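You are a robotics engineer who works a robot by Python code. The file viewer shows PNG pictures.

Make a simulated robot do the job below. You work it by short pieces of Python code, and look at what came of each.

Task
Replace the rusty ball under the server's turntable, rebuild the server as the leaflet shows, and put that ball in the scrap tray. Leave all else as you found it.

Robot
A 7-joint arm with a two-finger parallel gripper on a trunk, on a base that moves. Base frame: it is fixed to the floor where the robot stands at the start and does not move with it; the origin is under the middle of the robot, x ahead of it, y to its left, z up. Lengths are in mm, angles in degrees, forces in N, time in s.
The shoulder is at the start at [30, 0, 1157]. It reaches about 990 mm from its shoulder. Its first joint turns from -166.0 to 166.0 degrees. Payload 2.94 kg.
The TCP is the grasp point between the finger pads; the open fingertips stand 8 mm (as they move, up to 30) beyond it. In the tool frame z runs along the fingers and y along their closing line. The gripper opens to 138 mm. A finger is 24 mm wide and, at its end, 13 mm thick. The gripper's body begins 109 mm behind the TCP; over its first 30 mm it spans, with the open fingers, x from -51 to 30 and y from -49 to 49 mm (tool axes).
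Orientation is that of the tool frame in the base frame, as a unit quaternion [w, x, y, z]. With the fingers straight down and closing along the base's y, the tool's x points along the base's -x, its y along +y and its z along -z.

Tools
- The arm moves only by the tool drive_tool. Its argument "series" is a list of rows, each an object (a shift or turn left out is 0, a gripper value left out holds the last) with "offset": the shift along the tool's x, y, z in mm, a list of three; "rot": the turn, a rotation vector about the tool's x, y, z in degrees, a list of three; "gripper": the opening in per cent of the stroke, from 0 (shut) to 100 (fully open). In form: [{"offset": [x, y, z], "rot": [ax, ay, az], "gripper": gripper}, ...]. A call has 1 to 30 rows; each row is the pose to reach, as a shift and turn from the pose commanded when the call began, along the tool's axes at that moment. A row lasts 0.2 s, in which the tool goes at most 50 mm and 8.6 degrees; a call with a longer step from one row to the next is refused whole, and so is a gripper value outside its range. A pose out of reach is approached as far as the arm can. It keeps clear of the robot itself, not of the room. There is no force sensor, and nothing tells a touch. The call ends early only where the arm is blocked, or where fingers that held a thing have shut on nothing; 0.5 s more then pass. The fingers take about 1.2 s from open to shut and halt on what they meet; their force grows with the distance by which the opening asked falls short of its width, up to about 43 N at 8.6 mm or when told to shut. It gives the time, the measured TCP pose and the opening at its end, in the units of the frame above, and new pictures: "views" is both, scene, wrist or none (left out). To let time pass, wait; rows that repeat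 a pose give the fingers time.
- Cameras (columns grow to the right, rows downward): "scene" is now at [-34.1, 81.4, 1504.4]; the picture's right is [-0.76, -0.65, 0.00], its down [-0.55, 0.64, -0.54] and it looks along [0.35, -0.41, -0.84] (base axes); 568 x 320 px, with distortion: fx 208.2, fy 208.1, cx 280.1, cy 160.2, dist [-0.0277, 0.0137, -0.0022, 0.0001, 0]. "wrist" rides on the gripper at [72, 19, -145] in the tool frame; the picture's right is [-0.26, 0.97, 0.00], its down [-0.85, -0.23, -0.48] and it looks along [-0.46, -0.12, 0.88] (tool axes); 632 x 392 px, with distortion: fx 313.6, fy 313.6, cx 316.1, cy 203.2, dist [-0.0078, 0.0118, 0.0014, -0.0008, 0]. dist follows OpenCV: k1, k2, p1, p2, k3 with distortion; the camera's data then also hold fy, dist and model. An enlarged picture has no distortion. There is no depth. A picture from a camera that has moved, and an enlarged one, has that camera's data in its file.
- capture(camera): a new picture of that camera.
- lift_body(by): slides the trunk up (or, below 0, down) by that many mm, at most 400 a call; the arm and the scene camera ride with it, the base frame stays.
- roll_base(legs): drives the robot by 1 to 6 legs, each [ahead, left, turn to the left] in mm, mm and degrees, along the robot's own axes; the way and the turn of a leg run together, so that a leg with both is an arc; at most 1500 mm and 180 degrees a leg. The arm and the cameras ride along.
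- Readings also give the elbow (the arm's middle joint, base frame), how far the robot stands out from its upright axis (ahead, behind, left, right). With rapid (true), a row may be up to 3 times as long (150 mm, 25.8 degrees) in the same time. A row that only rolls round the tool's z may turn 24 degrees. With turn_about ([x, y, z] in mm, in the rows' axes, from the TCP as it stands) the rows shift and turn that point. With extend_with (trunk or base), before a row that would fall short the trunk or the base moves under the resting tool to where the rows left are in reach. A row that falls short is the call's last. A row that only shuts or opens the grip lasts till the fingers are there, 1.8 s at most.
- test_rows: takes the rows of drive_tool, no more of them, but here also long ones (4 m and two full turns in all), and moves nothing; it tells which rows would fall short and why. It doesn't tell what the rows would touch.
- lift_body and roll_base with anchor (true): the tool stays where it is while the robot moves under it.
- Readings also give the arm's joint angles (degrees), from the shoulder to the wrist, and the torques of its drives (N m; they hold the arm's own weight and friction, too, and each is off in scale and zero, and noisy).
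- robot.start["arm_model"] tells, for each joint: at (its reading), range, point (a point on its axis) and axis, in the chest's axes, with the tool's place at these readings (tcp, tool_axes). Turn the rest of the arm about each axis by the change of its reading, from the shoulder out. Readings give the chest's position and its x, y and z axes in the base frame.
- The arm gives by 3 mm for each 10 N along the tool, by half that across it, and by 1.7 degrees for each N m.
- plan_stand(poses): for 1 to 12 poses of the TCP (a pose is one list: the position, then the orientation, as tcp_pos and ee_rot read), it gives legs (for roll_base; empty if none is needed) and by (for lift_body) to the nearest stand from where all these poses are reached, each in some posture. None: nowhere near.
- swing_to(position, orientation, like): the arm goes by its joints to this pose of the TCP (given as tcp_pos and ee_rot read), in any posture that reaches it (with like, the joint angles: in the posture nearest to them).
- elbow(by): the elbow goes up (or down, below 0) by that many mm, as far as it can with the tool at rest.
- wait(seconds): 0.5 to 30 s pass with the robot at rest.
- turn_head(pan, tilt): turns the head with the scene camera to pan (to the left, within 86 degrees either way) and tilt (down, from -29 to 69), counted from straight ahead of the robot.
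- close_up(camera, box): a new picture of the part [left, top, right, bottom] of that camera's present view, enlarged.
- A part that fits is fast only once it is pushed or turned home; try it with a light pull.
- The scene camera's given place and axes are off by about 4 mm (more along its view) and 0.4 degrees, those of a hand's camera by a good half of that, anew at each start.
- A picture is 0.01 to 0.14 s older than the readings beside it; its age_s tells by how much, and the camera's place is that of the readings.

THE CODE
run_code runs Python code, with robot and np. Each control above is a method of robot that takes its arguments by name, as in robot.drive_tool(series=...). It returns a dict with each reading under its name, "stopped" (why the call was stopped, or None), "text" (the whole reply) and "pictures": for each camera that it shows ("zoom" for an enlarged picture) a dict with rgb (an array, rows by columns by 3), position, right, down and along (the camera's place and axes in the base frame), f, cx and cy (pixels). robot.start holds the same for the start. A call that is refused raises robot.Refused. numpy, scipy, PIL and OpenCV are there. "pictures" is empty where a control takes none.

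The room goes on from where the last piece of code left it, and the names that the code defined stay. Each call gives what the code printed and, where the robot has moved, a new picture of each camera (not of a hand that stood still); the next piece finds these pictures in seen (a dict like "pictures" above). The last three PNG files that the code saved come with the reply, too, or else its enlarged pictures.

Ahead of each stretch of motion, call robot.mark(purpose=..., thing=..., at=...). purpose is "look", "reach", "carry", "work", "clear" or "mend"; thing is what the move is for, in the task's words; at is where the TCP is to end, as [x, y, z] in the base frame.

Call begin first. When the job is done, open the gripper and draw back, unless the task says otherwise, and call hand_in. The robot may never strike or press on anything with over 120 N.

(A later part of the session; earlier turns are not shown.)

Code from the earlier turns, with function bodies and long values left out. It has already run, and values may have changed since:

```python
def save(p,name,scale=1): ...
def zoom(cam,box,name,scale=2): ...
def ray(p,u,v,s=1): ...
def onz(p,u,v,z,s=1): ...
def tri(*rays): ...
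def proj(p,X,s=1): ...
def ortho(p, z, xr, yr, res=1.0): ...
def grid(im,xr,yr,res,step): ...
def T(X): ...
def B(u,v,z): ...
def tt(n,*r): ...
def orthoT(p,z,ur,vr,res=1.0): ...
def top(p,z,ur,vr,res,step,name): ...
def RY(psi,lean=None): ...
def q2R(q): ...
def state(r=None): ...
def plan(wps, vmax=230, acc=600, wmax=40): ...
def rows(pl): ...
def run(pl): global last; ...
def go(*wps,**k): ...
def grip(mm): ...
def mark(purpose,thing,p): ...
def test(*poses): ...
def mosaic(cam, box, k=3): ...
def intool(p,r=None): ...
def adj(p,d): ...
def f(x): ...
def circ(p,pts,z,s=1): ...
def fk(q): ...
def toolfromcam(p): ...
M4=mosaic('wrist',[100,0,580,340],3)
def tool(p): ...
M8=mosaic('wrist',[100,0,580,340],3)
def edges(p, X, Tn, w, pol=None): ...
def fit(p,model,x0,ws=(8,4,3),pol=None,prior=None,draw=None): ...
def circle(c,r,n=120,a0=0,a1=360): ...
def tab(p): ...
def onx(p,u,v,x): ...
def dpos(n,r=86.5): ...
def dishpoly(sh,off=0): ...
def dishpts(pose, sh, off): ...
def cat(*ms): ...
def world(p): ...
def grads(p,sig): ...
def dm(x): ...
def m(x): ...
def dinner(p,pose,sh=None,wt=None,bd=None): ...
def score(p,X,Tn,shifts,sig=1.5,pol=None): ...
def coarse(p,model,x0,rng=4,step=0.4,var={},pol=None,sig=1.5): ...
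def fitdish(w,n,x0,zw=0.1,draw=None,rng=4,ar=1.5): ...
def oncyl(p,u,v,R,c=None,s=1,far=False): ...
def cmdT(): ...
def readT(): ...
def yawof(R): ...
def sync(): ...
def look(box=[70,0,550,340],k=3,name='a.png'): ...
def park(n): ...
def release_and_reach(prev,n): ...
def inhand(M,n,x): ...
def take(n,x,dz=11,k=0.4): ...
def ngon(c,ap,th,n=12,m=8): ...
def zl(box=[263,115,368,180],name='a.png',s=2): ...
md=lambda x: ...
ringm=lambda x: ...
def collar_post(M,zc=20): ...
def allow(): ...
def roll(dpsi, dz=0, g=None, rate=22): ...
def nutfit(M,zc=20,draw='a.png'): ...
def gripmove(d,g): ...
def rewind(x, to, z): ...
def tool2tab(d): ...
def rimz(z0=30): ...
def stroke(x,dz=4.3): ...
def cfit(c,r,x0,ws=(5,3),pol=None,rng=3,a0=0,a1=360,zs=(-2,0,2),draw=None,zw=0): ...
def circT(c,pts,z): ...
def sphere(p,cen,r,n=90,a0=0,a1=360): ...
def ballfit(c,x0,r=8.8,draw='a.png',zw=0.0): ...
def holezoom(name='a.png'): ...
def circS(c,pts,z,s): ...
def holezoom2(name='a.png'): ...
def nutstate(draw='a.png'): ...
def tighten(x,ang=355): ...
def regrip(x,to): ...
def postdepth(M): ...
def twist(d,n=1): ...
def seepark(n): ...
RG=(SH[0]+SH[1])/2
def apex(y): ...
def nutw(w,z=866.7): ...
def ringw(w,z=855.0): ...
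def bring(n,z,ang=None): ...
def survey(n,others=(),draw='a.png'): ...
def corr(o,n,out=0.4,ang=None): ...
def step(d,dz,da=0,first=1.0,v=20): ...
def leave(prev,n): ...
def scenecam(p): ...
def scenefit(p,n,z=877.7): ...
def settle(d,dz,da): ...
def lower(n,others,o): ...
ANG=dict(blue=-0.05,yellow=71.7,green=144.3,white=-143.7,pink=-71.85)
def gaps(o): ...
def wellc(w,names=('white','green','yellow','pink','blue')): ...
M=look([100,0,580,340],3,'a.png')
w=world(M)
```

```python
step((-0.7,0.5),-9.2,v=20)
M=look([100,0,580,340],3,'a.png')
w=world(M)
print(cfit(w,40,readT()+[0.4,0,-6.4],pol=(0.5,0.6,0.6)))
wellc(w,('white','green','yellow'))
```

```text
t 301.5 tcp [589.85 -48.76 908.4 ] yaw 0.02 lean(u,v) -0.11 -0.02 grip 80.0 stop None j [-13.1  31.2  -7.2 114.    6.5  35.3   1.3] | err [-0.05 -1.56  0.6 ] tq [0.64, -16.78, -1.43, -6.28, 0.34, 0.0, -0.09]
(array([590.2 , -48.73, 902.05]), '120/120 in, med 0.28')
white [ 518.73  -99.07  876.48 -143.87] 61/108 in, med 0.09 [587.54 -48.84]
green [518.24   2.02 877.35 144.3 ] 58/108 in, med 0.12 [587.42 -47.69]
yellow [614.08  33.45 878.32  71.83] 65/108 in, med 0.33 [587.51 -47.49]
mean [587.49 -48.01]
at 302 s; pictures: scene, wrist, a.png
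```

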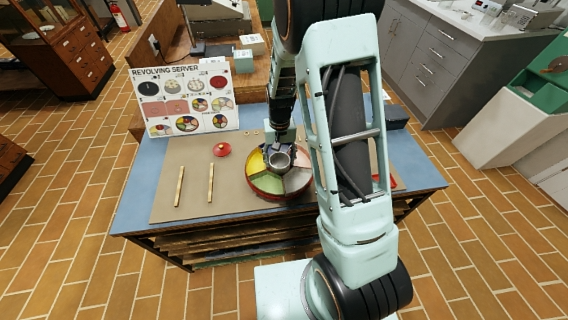

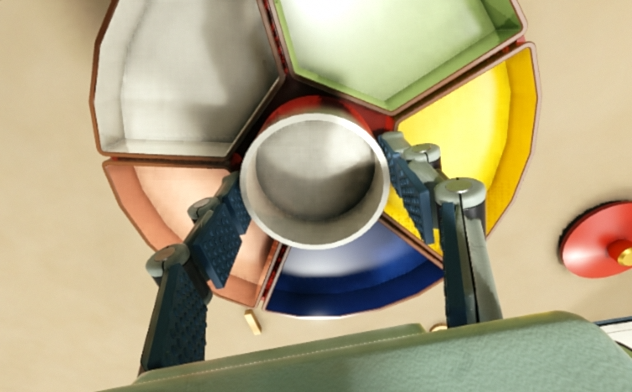

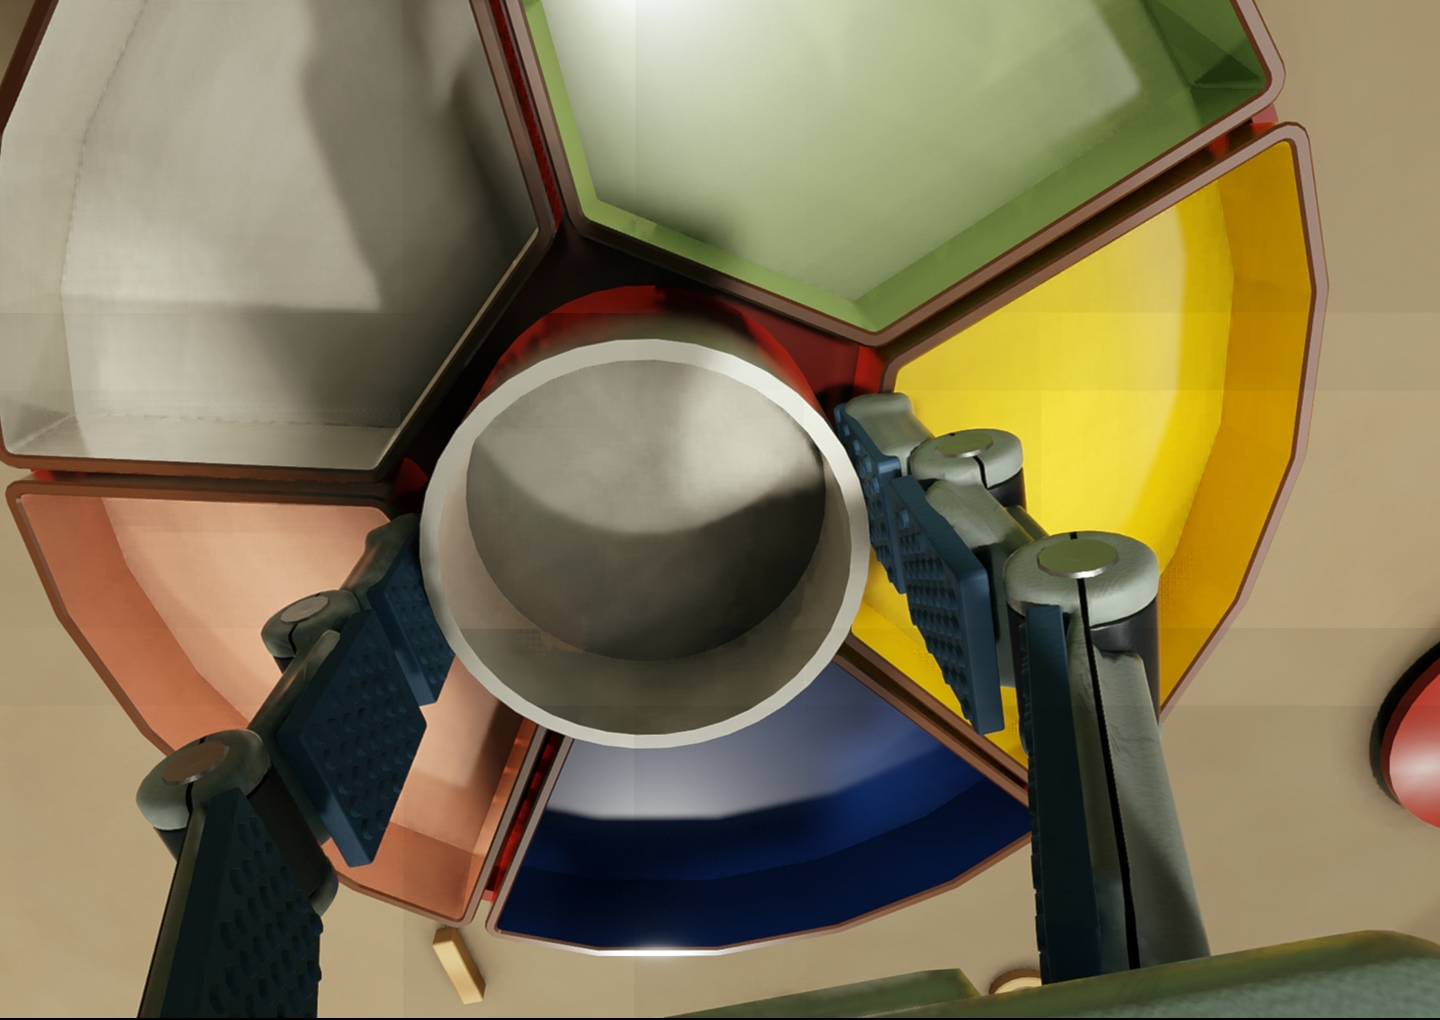

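```python
settle((-1.8,0.5),-2.0,0)
M=look([100,0,580,340],3,'a.png')
w=world(M)
print(cfit(w,40,readT()+[0.4,0,-6.4],pol=(0.5,0.6,0.6)))
wellc(w,('white','green','yellow'))
save(M8,'b.png')
```

```text
t 302.2 tcp [588.49 -46.06 907.7 ] yaw 0.02 lean(u,v) -0.11 -0.02 grip 80.0 stop None j [-13.2  31.1  -7.1 114.6   6.6  34.8   1.5] | err [0.39 0.64 1.9 ] tq [0.58, -14.89, -2.17, -6.26, 0.21, -0.02, -0.12]
(array([588.83, -46.07, 901.37]), '120/120 in, med 0.27')
white [ 520.64  -97.35  877.74 -143.75] 64/108 in, med 0.10 [589.34 -46.96]
green [520.     3.7  878.19 144.42] 62/108 in, med 0.11 [589.28 -45.88]
yellow [615.73  35.27 879.1   71.89] 71/108 in, med 0.26 [589.24 -45.7 ]
mean [589.29 -46.18]
at 302 s; pictures: scene, wrist, a.png, b.png
```

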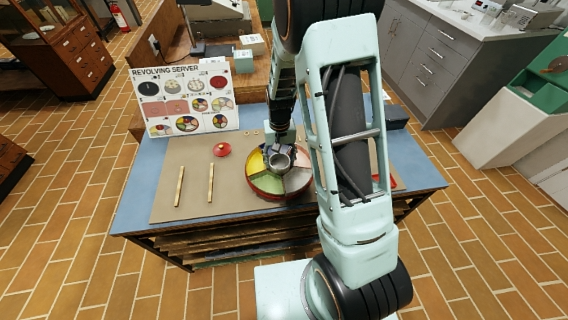

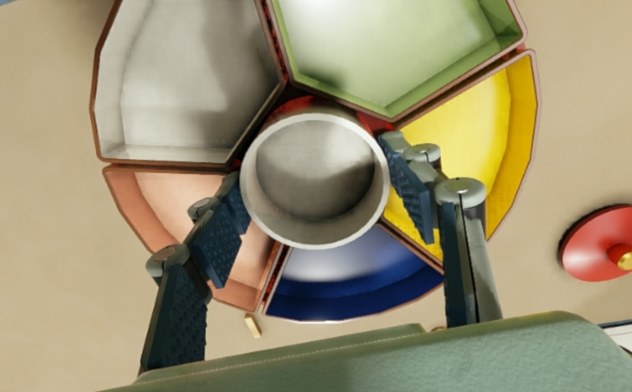

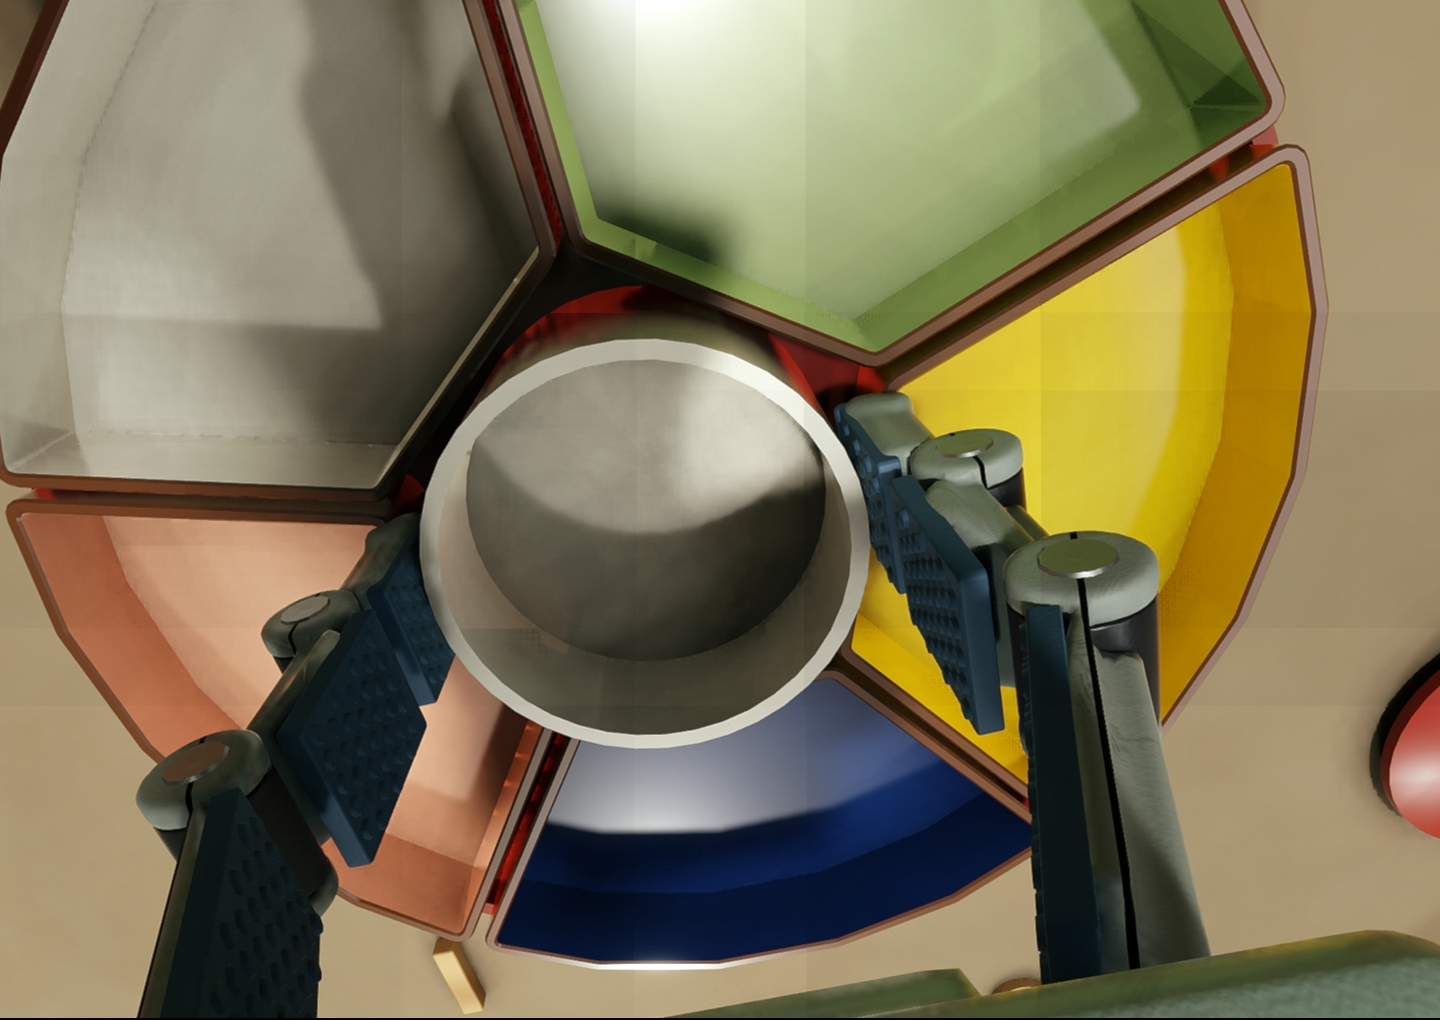

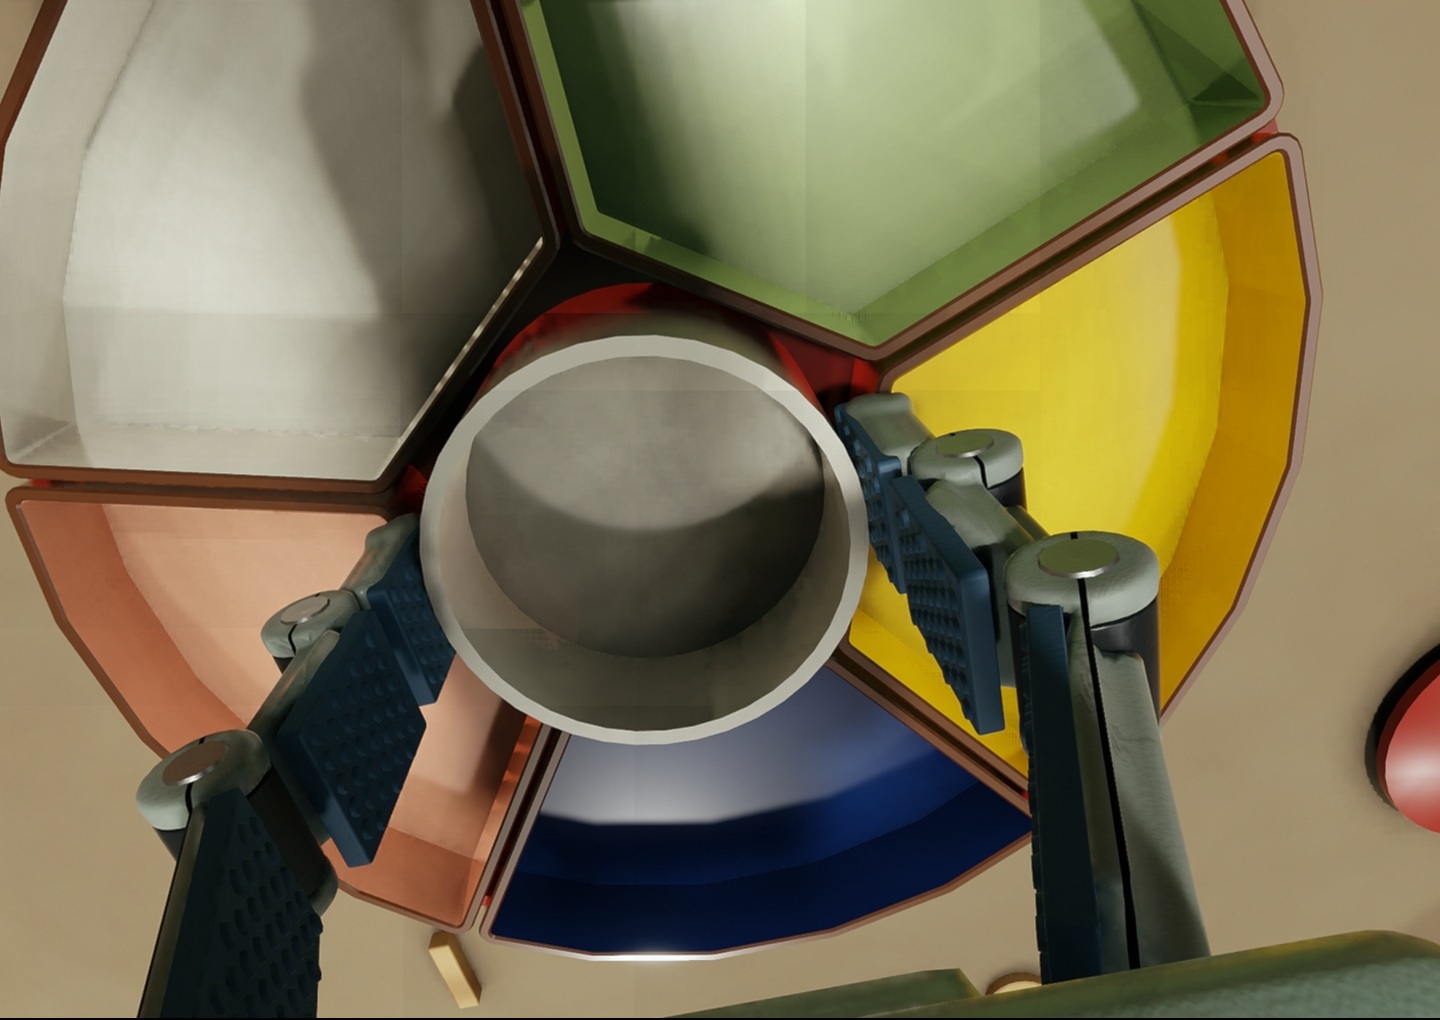

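```python
p=cmdT()
mark('clear','cup',(p[0],p[1],950))
grip(94)
mark('reach','lid',(752,185.2,858))
go(dict(p=(p[0],p[1],955),r=15,g=94),dict(p=(752,185.2,940),r=25,g=42),dict(p=(752,185.2,880),v=90,g=40))
M=look([100,0,580,340],3,'a.png')
w=world(M)
print(cfit(w,41,[752.5,185.5,820],draw='b.png'))
print(cfit(world(M4),41,[591,-46,905]))
```

```text
t 302.9 tcp [589.41 -45.93 905.7 ] yaw 0.02 lean(u,v) -0.11 -0.02 grip 94.1 stop None j [-13.2  31.2  -7.1 114.6   6.6  34.6   1.4] | err [ 1.31  0.77 -0.1 ] tq [0.21, -16.05, -1.73, -6.39, 0.23, 0.02, -0.04]
t 305.9 tcp [752.65 186.51 880.  ] yaw 0.02 lean(u,v) -0.11 -0.02 grip 41.0 stop None j [-28.2  64.3  -5.3  53.1   5.4  62.8  23.2] | err [0.65 1.31 0.  ] tq [0.48, -24.64, -1.94, -8.5, 0.25, 0.13, -0.06]
(array([751.96, 185.47, 820.87]), '96/120 in, med 0.26')
(array([590.2 , -46.45, 905.15]), '57/120 in, med 0.64')
at 306 s; pictures: scene, wrist, a.png, b.png
```

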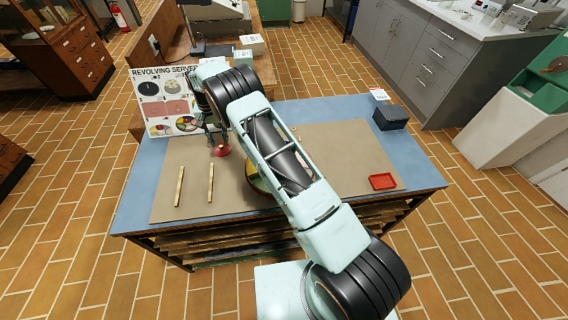

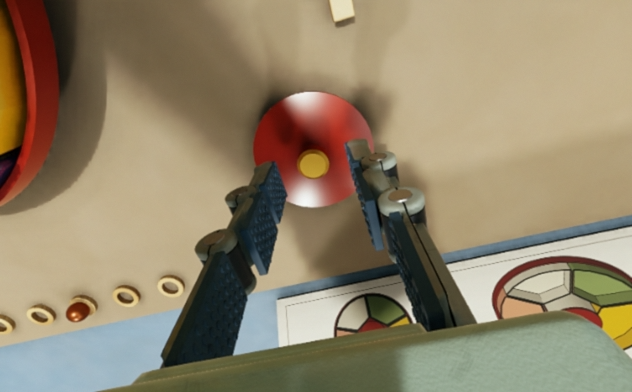

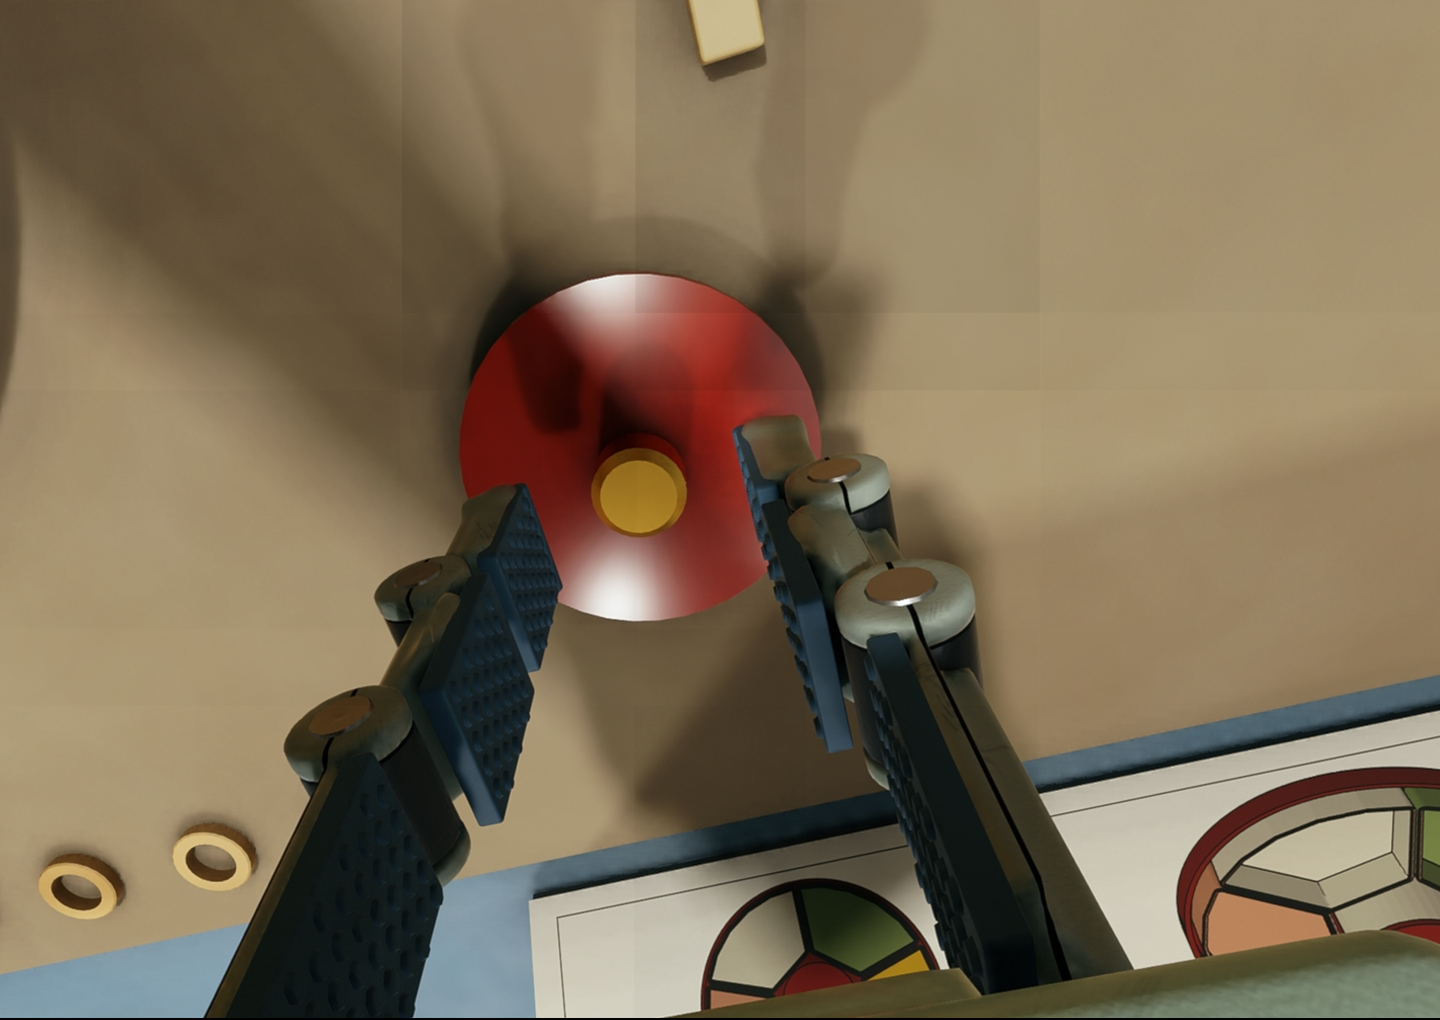

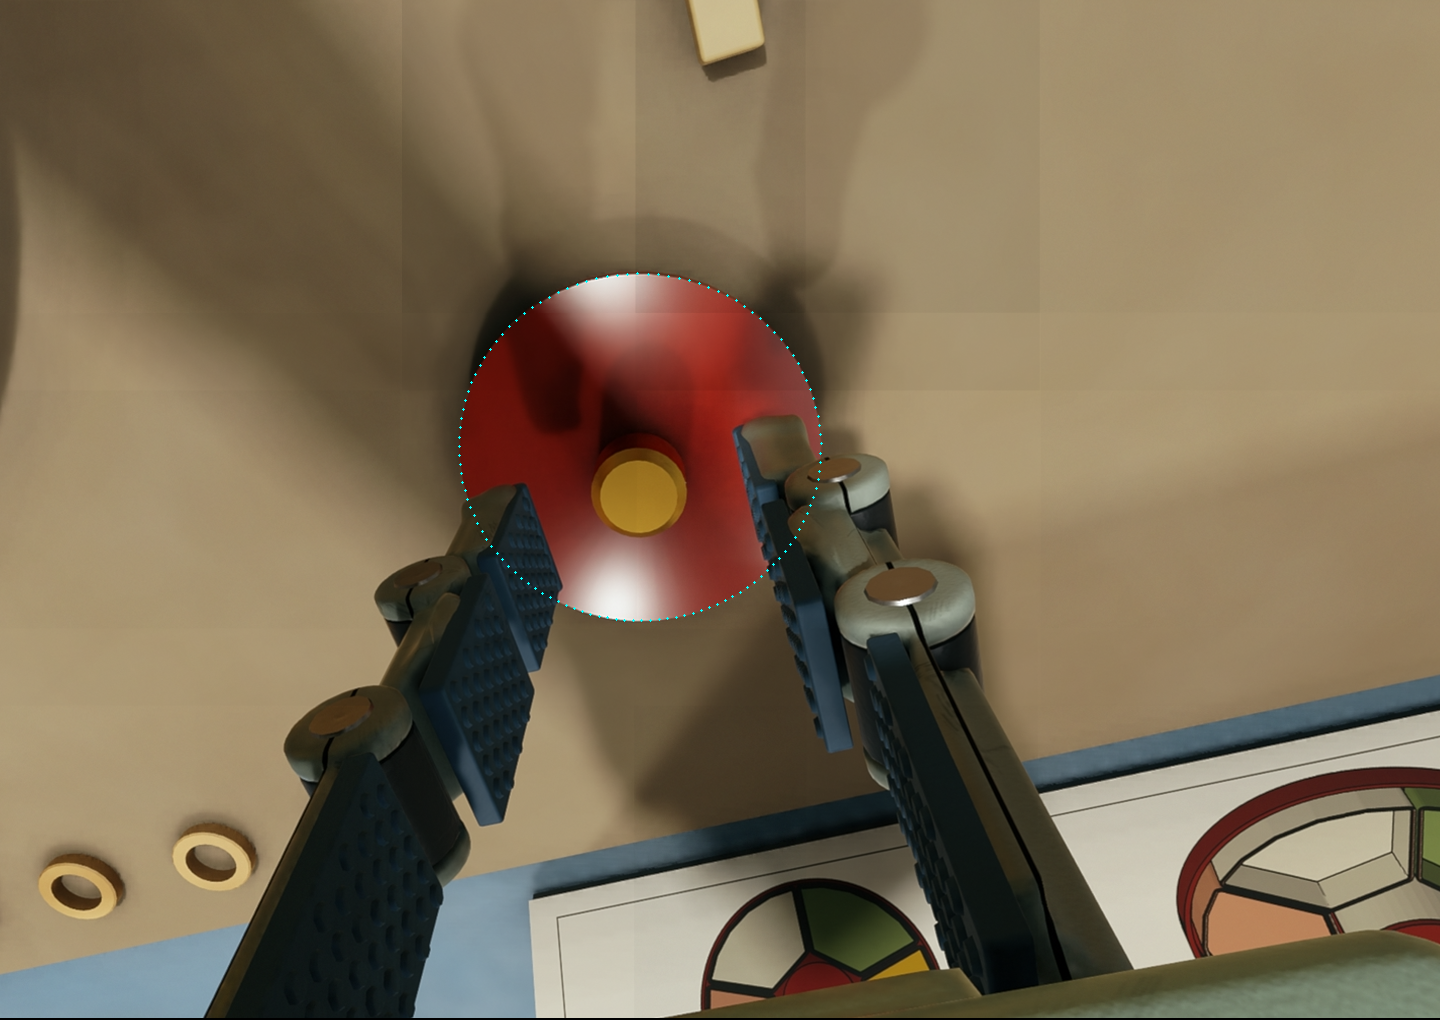

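```python
go(dict(p=(752,184.4,858.0),v=50,g=34))
grip(13)
M=look([100,0,580,340],3,'a.png'); Mlid=M
w=world(M)
print(cfit(w,41,[752.5,185.5,820.5]))
save(M4,'b.png')
```

```text
t 307.1 tcp [750.71 184.59 858.1 ] yaw 0.02 lean(u,v) -0.11 -0.02 grip 33.1 stop None j [-28.   65.9  -5.1  53.7   5.4  60.7  23. ] | err [-1.29  0.19  0.1 ] tq [-0.03, -24.24, -1.95, -8.33, 0.22, 0.08, -0.03]
t 308.2 tcp [750.71 184.59 858.1 ] yaw 0.02 lean(u,v) -0.11 -0.02 grip 20.1 stop None j [-28.   65.9  -5.1  53.8   5.4  60.6  23. ] | err [-1.29  0.19  0.1 ] tq [0.19, -24.06, -2.09, -8.66, 0.24, 0.09, -0.03]
(array([750.78, 184.74, 820.33]), '87/120 in, med 0.37')
at 308 s; pictures: scene, wrist, a.png, b.png
```

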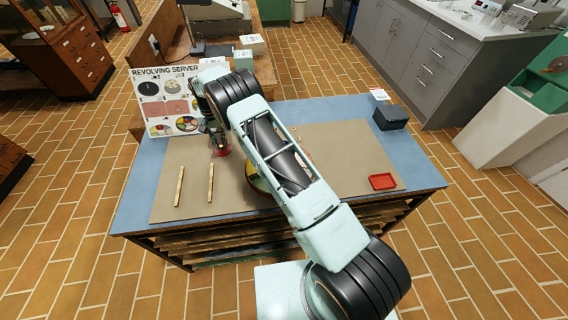

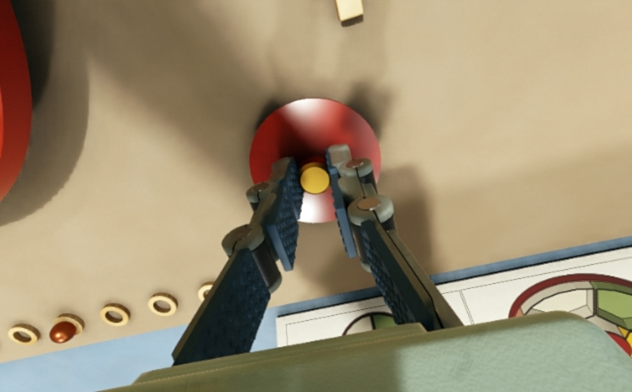

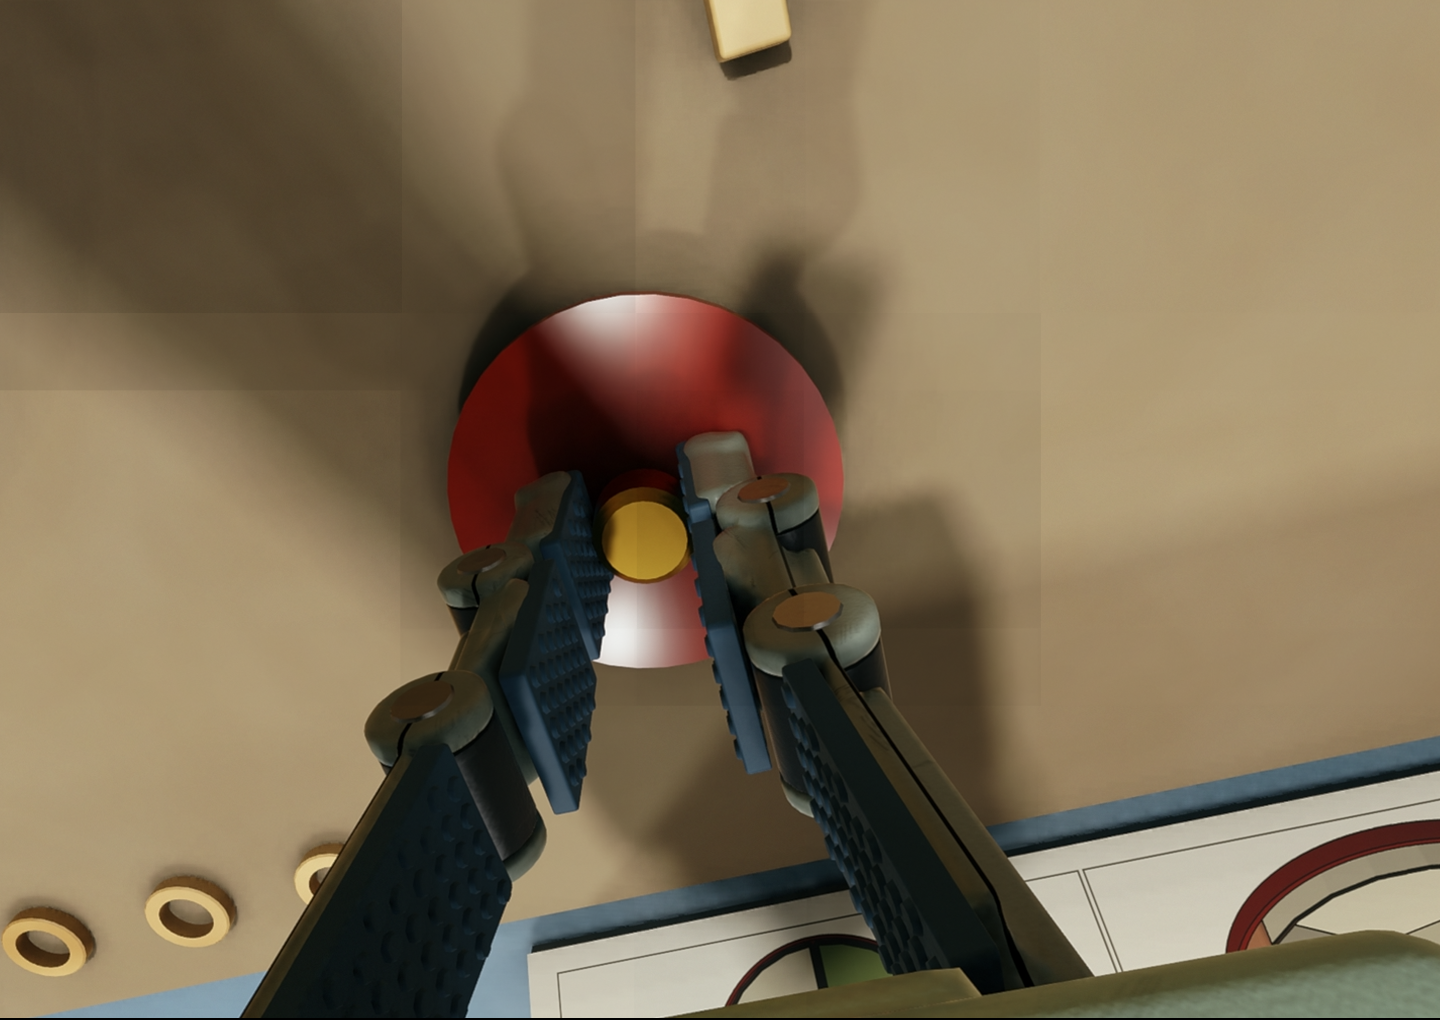

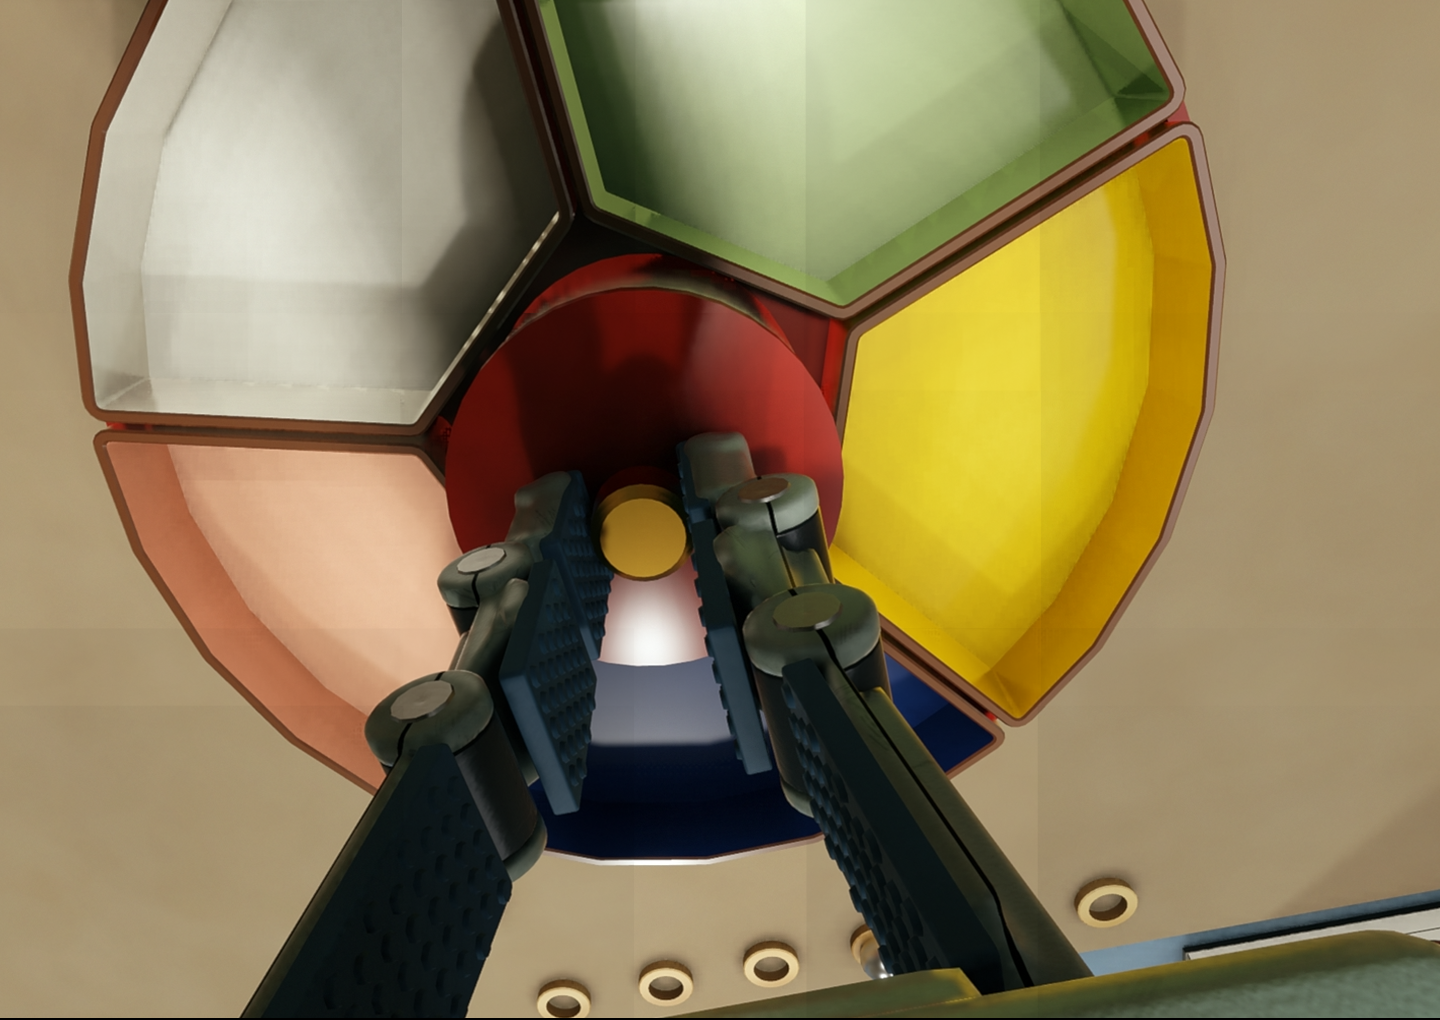

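```python
mark('carry','lid',(589.6,-46.3,942))
go(dict(p=(752,184.4,978),r=45),dict(p=(589.6,-46.3,978),r=12),dict(p=(589.6,-46.3,959),v=60))
M=look([100,0,580,340],3,'a.png')
w=world(M)
print('lid',cfit(w,41,readT()+[0,0.1,-37.8],rng=1))
print('cup',cfit(w,40,[589.5,-46.1,901.4],a0=140,a1=250,zs=(0,),zw=5,draw='b.png'))
wellc(w,('white','green','yellow'))
```

```text
t 311.1 tcp [587.77 -47.52 960.3 ] yaw 0.02 lean(u,v) -0.11 -0.02 grip 20.1 stop None j [-14.5  24.9  -8.7 113.7   5.5  41.9   2.3] | err [-1.83 -1.22  1.3 ] tq [0.04, -15.59, -1.85, -6.78, 0.22, -0.02, -0.03]
lid (array([587.89, -47.45, 922.32]), '72/120 in, med 0.40')
cup (array([590.08, -49.19, 901.42]), '50/120 in, med 0.60')
white [ 520.41  -97.5   878.37 -143.9 ] 83/108 in, med 0.05 [589.25 -47.31]
green [520.03   3.59 879.01 144.28] 65/108 in, med 0.11 [589.2  -46.15]
yellow [615.82  34.91 880.26  71.7 ] 97/108 in, med 0.21 [589.07 -45.97]
mean [589.17 -46.48]
at 311 s; pictures: scene, wrist, a.png, b.png
```

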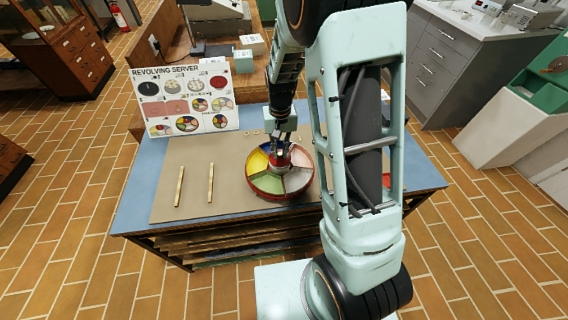

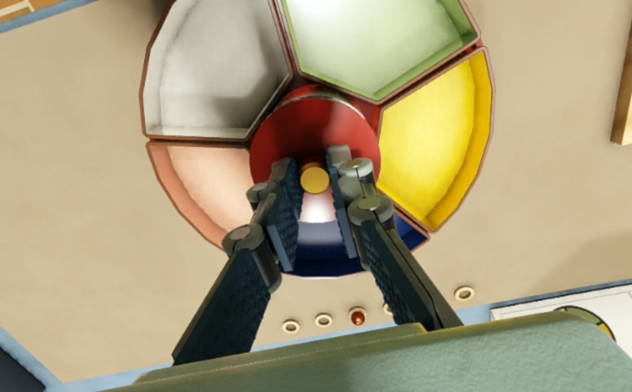

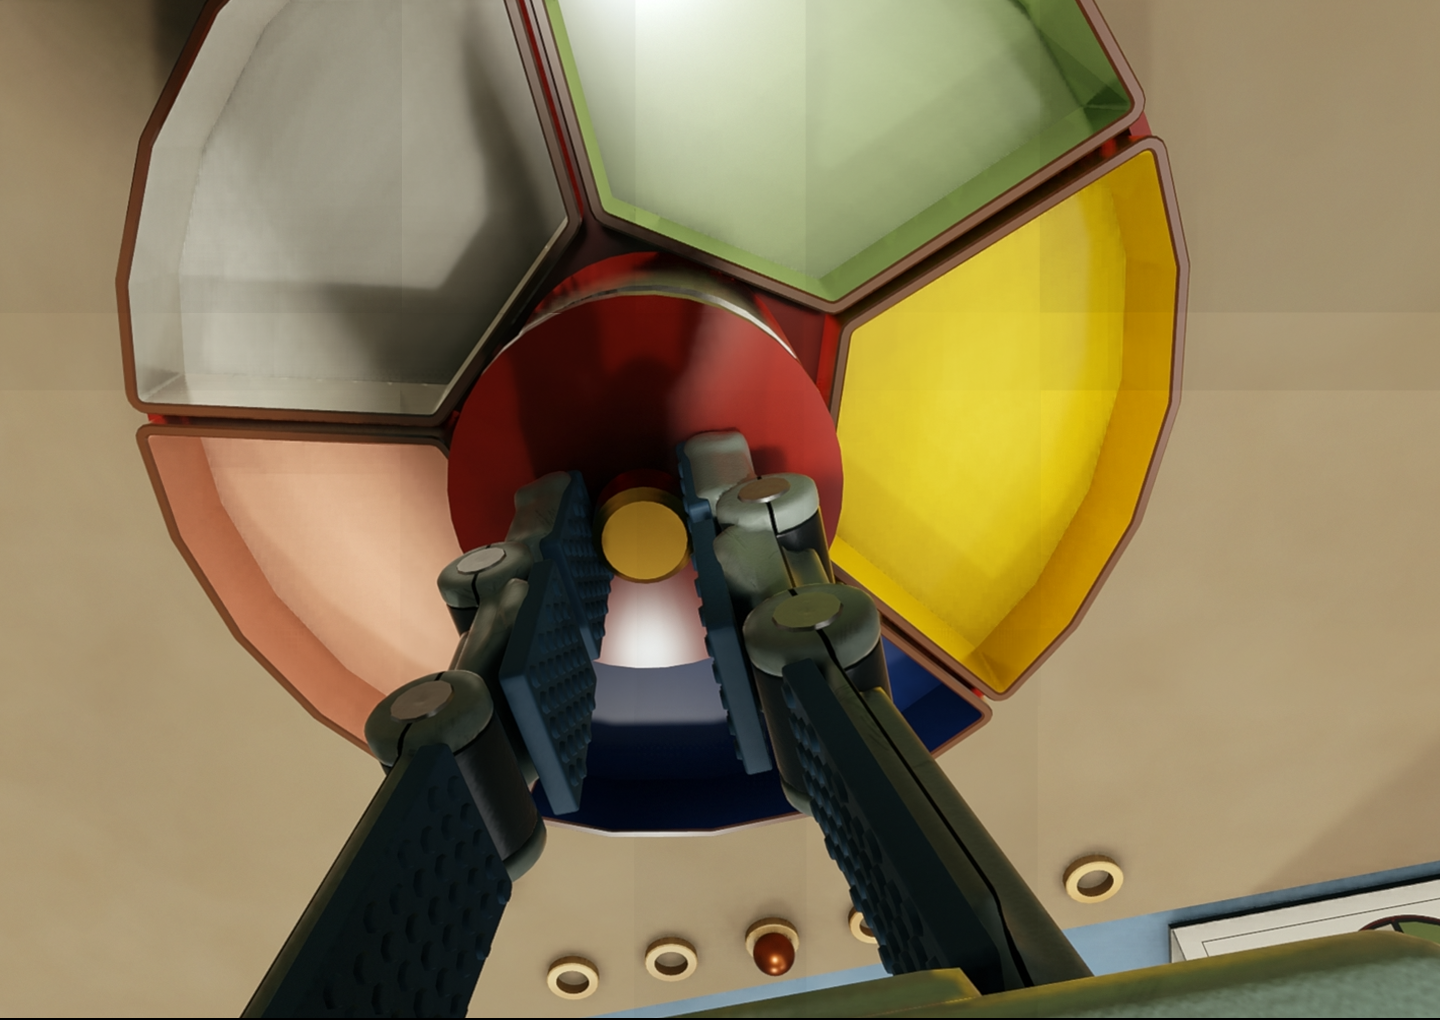

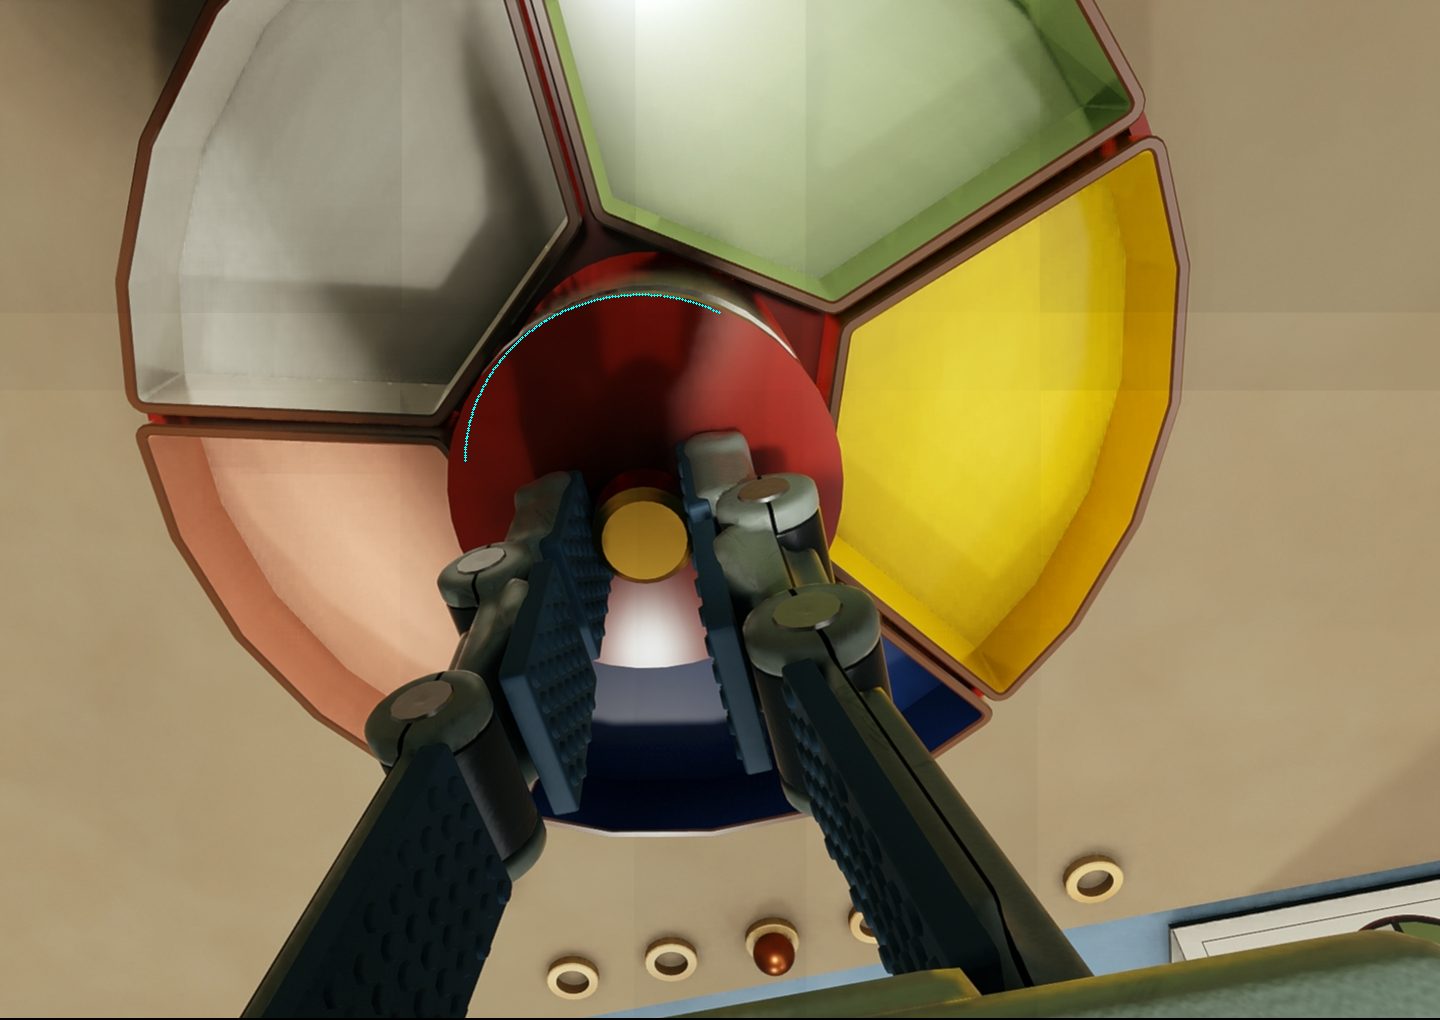

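```python
step((0.2,0.6),-9.5,v=25)
def lidchk():
    global M,w
    M=look([100,0,580,340],3,'a.png'); w=world(M)
    l=cfit(w,41,readT()+[0.1,0.1,-37.9],rng=1); print('lid',l)
    c=wellc(w,('white','green','yellow')).mean(0)+[-0.45,0.1]
    print('cup-lid',c-l[0][:2])
lidchk()
```

```text
t 312.0 tcp [590.45 -45.85 950.5 ] yaw 0.02 lean(u,v) -0.11 -0.02 grip 20.1 stop None j [-14.4  26.2  -8.4 113.6   5.8  40.6   2.2] | err [ 0.65 -0.15  1.  ] tq [0.36, -15.9, -1.89, -6.63, 0.25, -0.01, -0.02]
lid (array([590.52, -45.72, 912.53]), '77/120 in, med 0.39')
white [ 521.51  -97.14  877.78 -143.74] 82/108 in, med 0.06 [590.2  -46.75]
green [520.89   3.95 878.57 144.42] 64/108 in, med 0.11 [590.18 -45.62]
yellow [616.63  35.56 879.52  71.78] 94/108 in, med 0.17 [590.   -45.36]
mean [590.13 -45.91]
cup-lid [-0.85 -0.09]
at 312 s; pictures: scene, wrist, a.png
```

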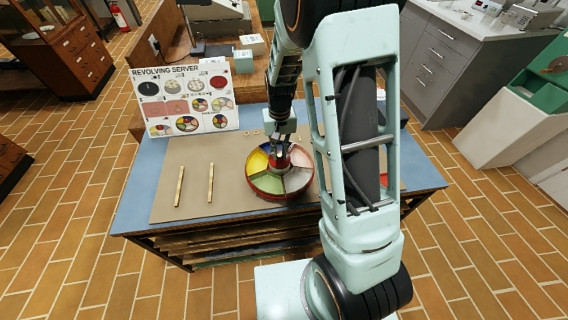

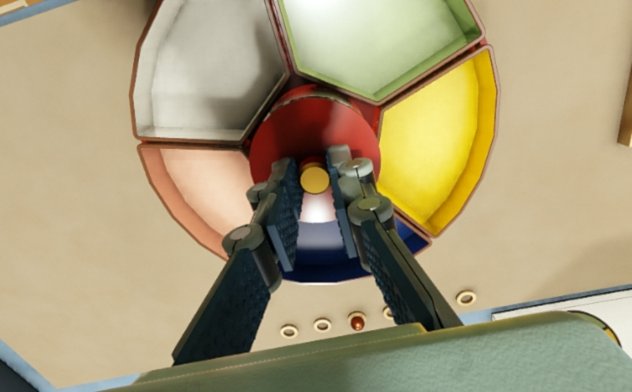

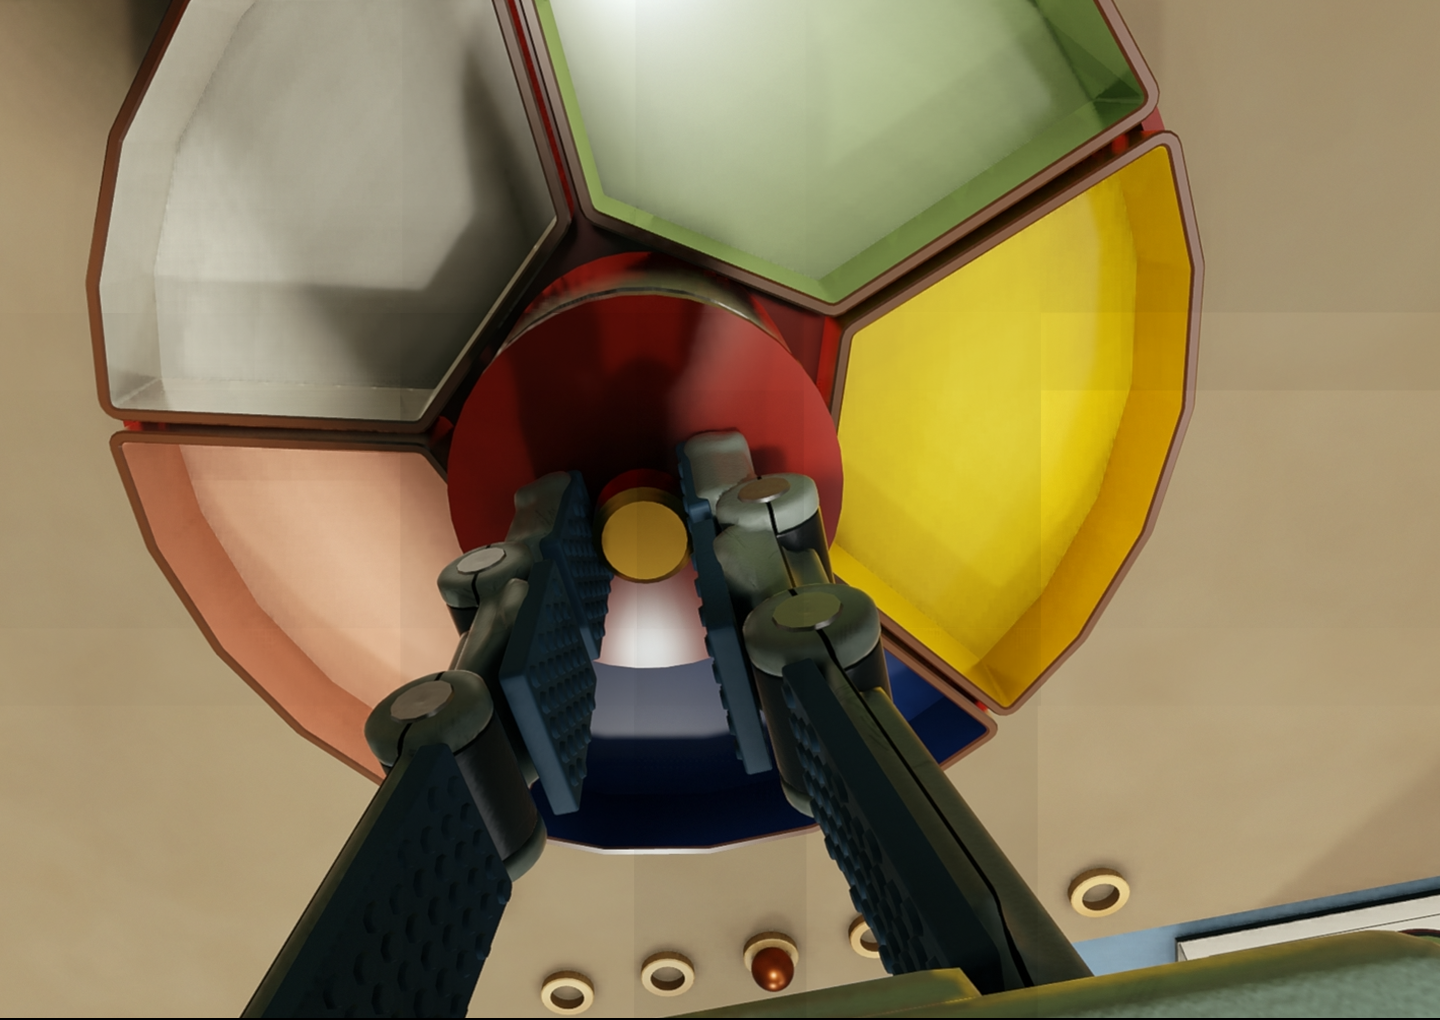

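```python
step((-0.6,0),-8.0,v=20)
lidchk()
print('ref'); w4=world(M4); print(cfit(w4,41,[590.2,-46.4,905.2],rng=1)); wellc(w4,('white','green','yellow'))
zoom('scene',[250,130,310,175],'b.png',None) if False else None
```

```text
t 312.8 tcp [587.44 -45.82 942.9 ] yaw 0.02 lean(u,v) -0.11 -0.02 grip 20.1 stop None j [-14.4  26.9  -8.3 114.    5.9  39.5   2.2] | err [-1.76 -0.12  1.4 ] tq [0.19, -13.42, -1.37, -6.31, 0.34, -0.08, -0.03]
lid (array([587.47, -45.79, 905.12]), '70/120 in, med 0.40')
white [ 519.5   -97.81  877.46 -143.86] 82/108 in, med 0.05 [588.3  -47.56]
green [519.07   3.27 878.18 144.3 ] 64/108 in, med 0.10 [588.26 -46.44]
yellow [614.83  34.62 879.37  71.74] 88/108 in, med 0.18 [588.14 -46.28]
mean [588.23 -46.76]
cup-lid [ 0.31 -0.87]
ref
(array([590.21, -46.45, 905.15]), '56/120 in, med 0.64')
white [ 521.17  -96.44  877.73 -143.86] 71/108 in, med 0.08 [589.97 -46.2 ]
green [520.45   3.45 879.82 143.89] 61/108 in, med 0.30 [589.28 -46.76]
yellow [615.74  34.94 879.36  72.31] 92/108 in, med 0.18 [589.85 -46.22]
mean [589.7  -46.39]
at 313 s; pictures: scene, wrist, a.png
```

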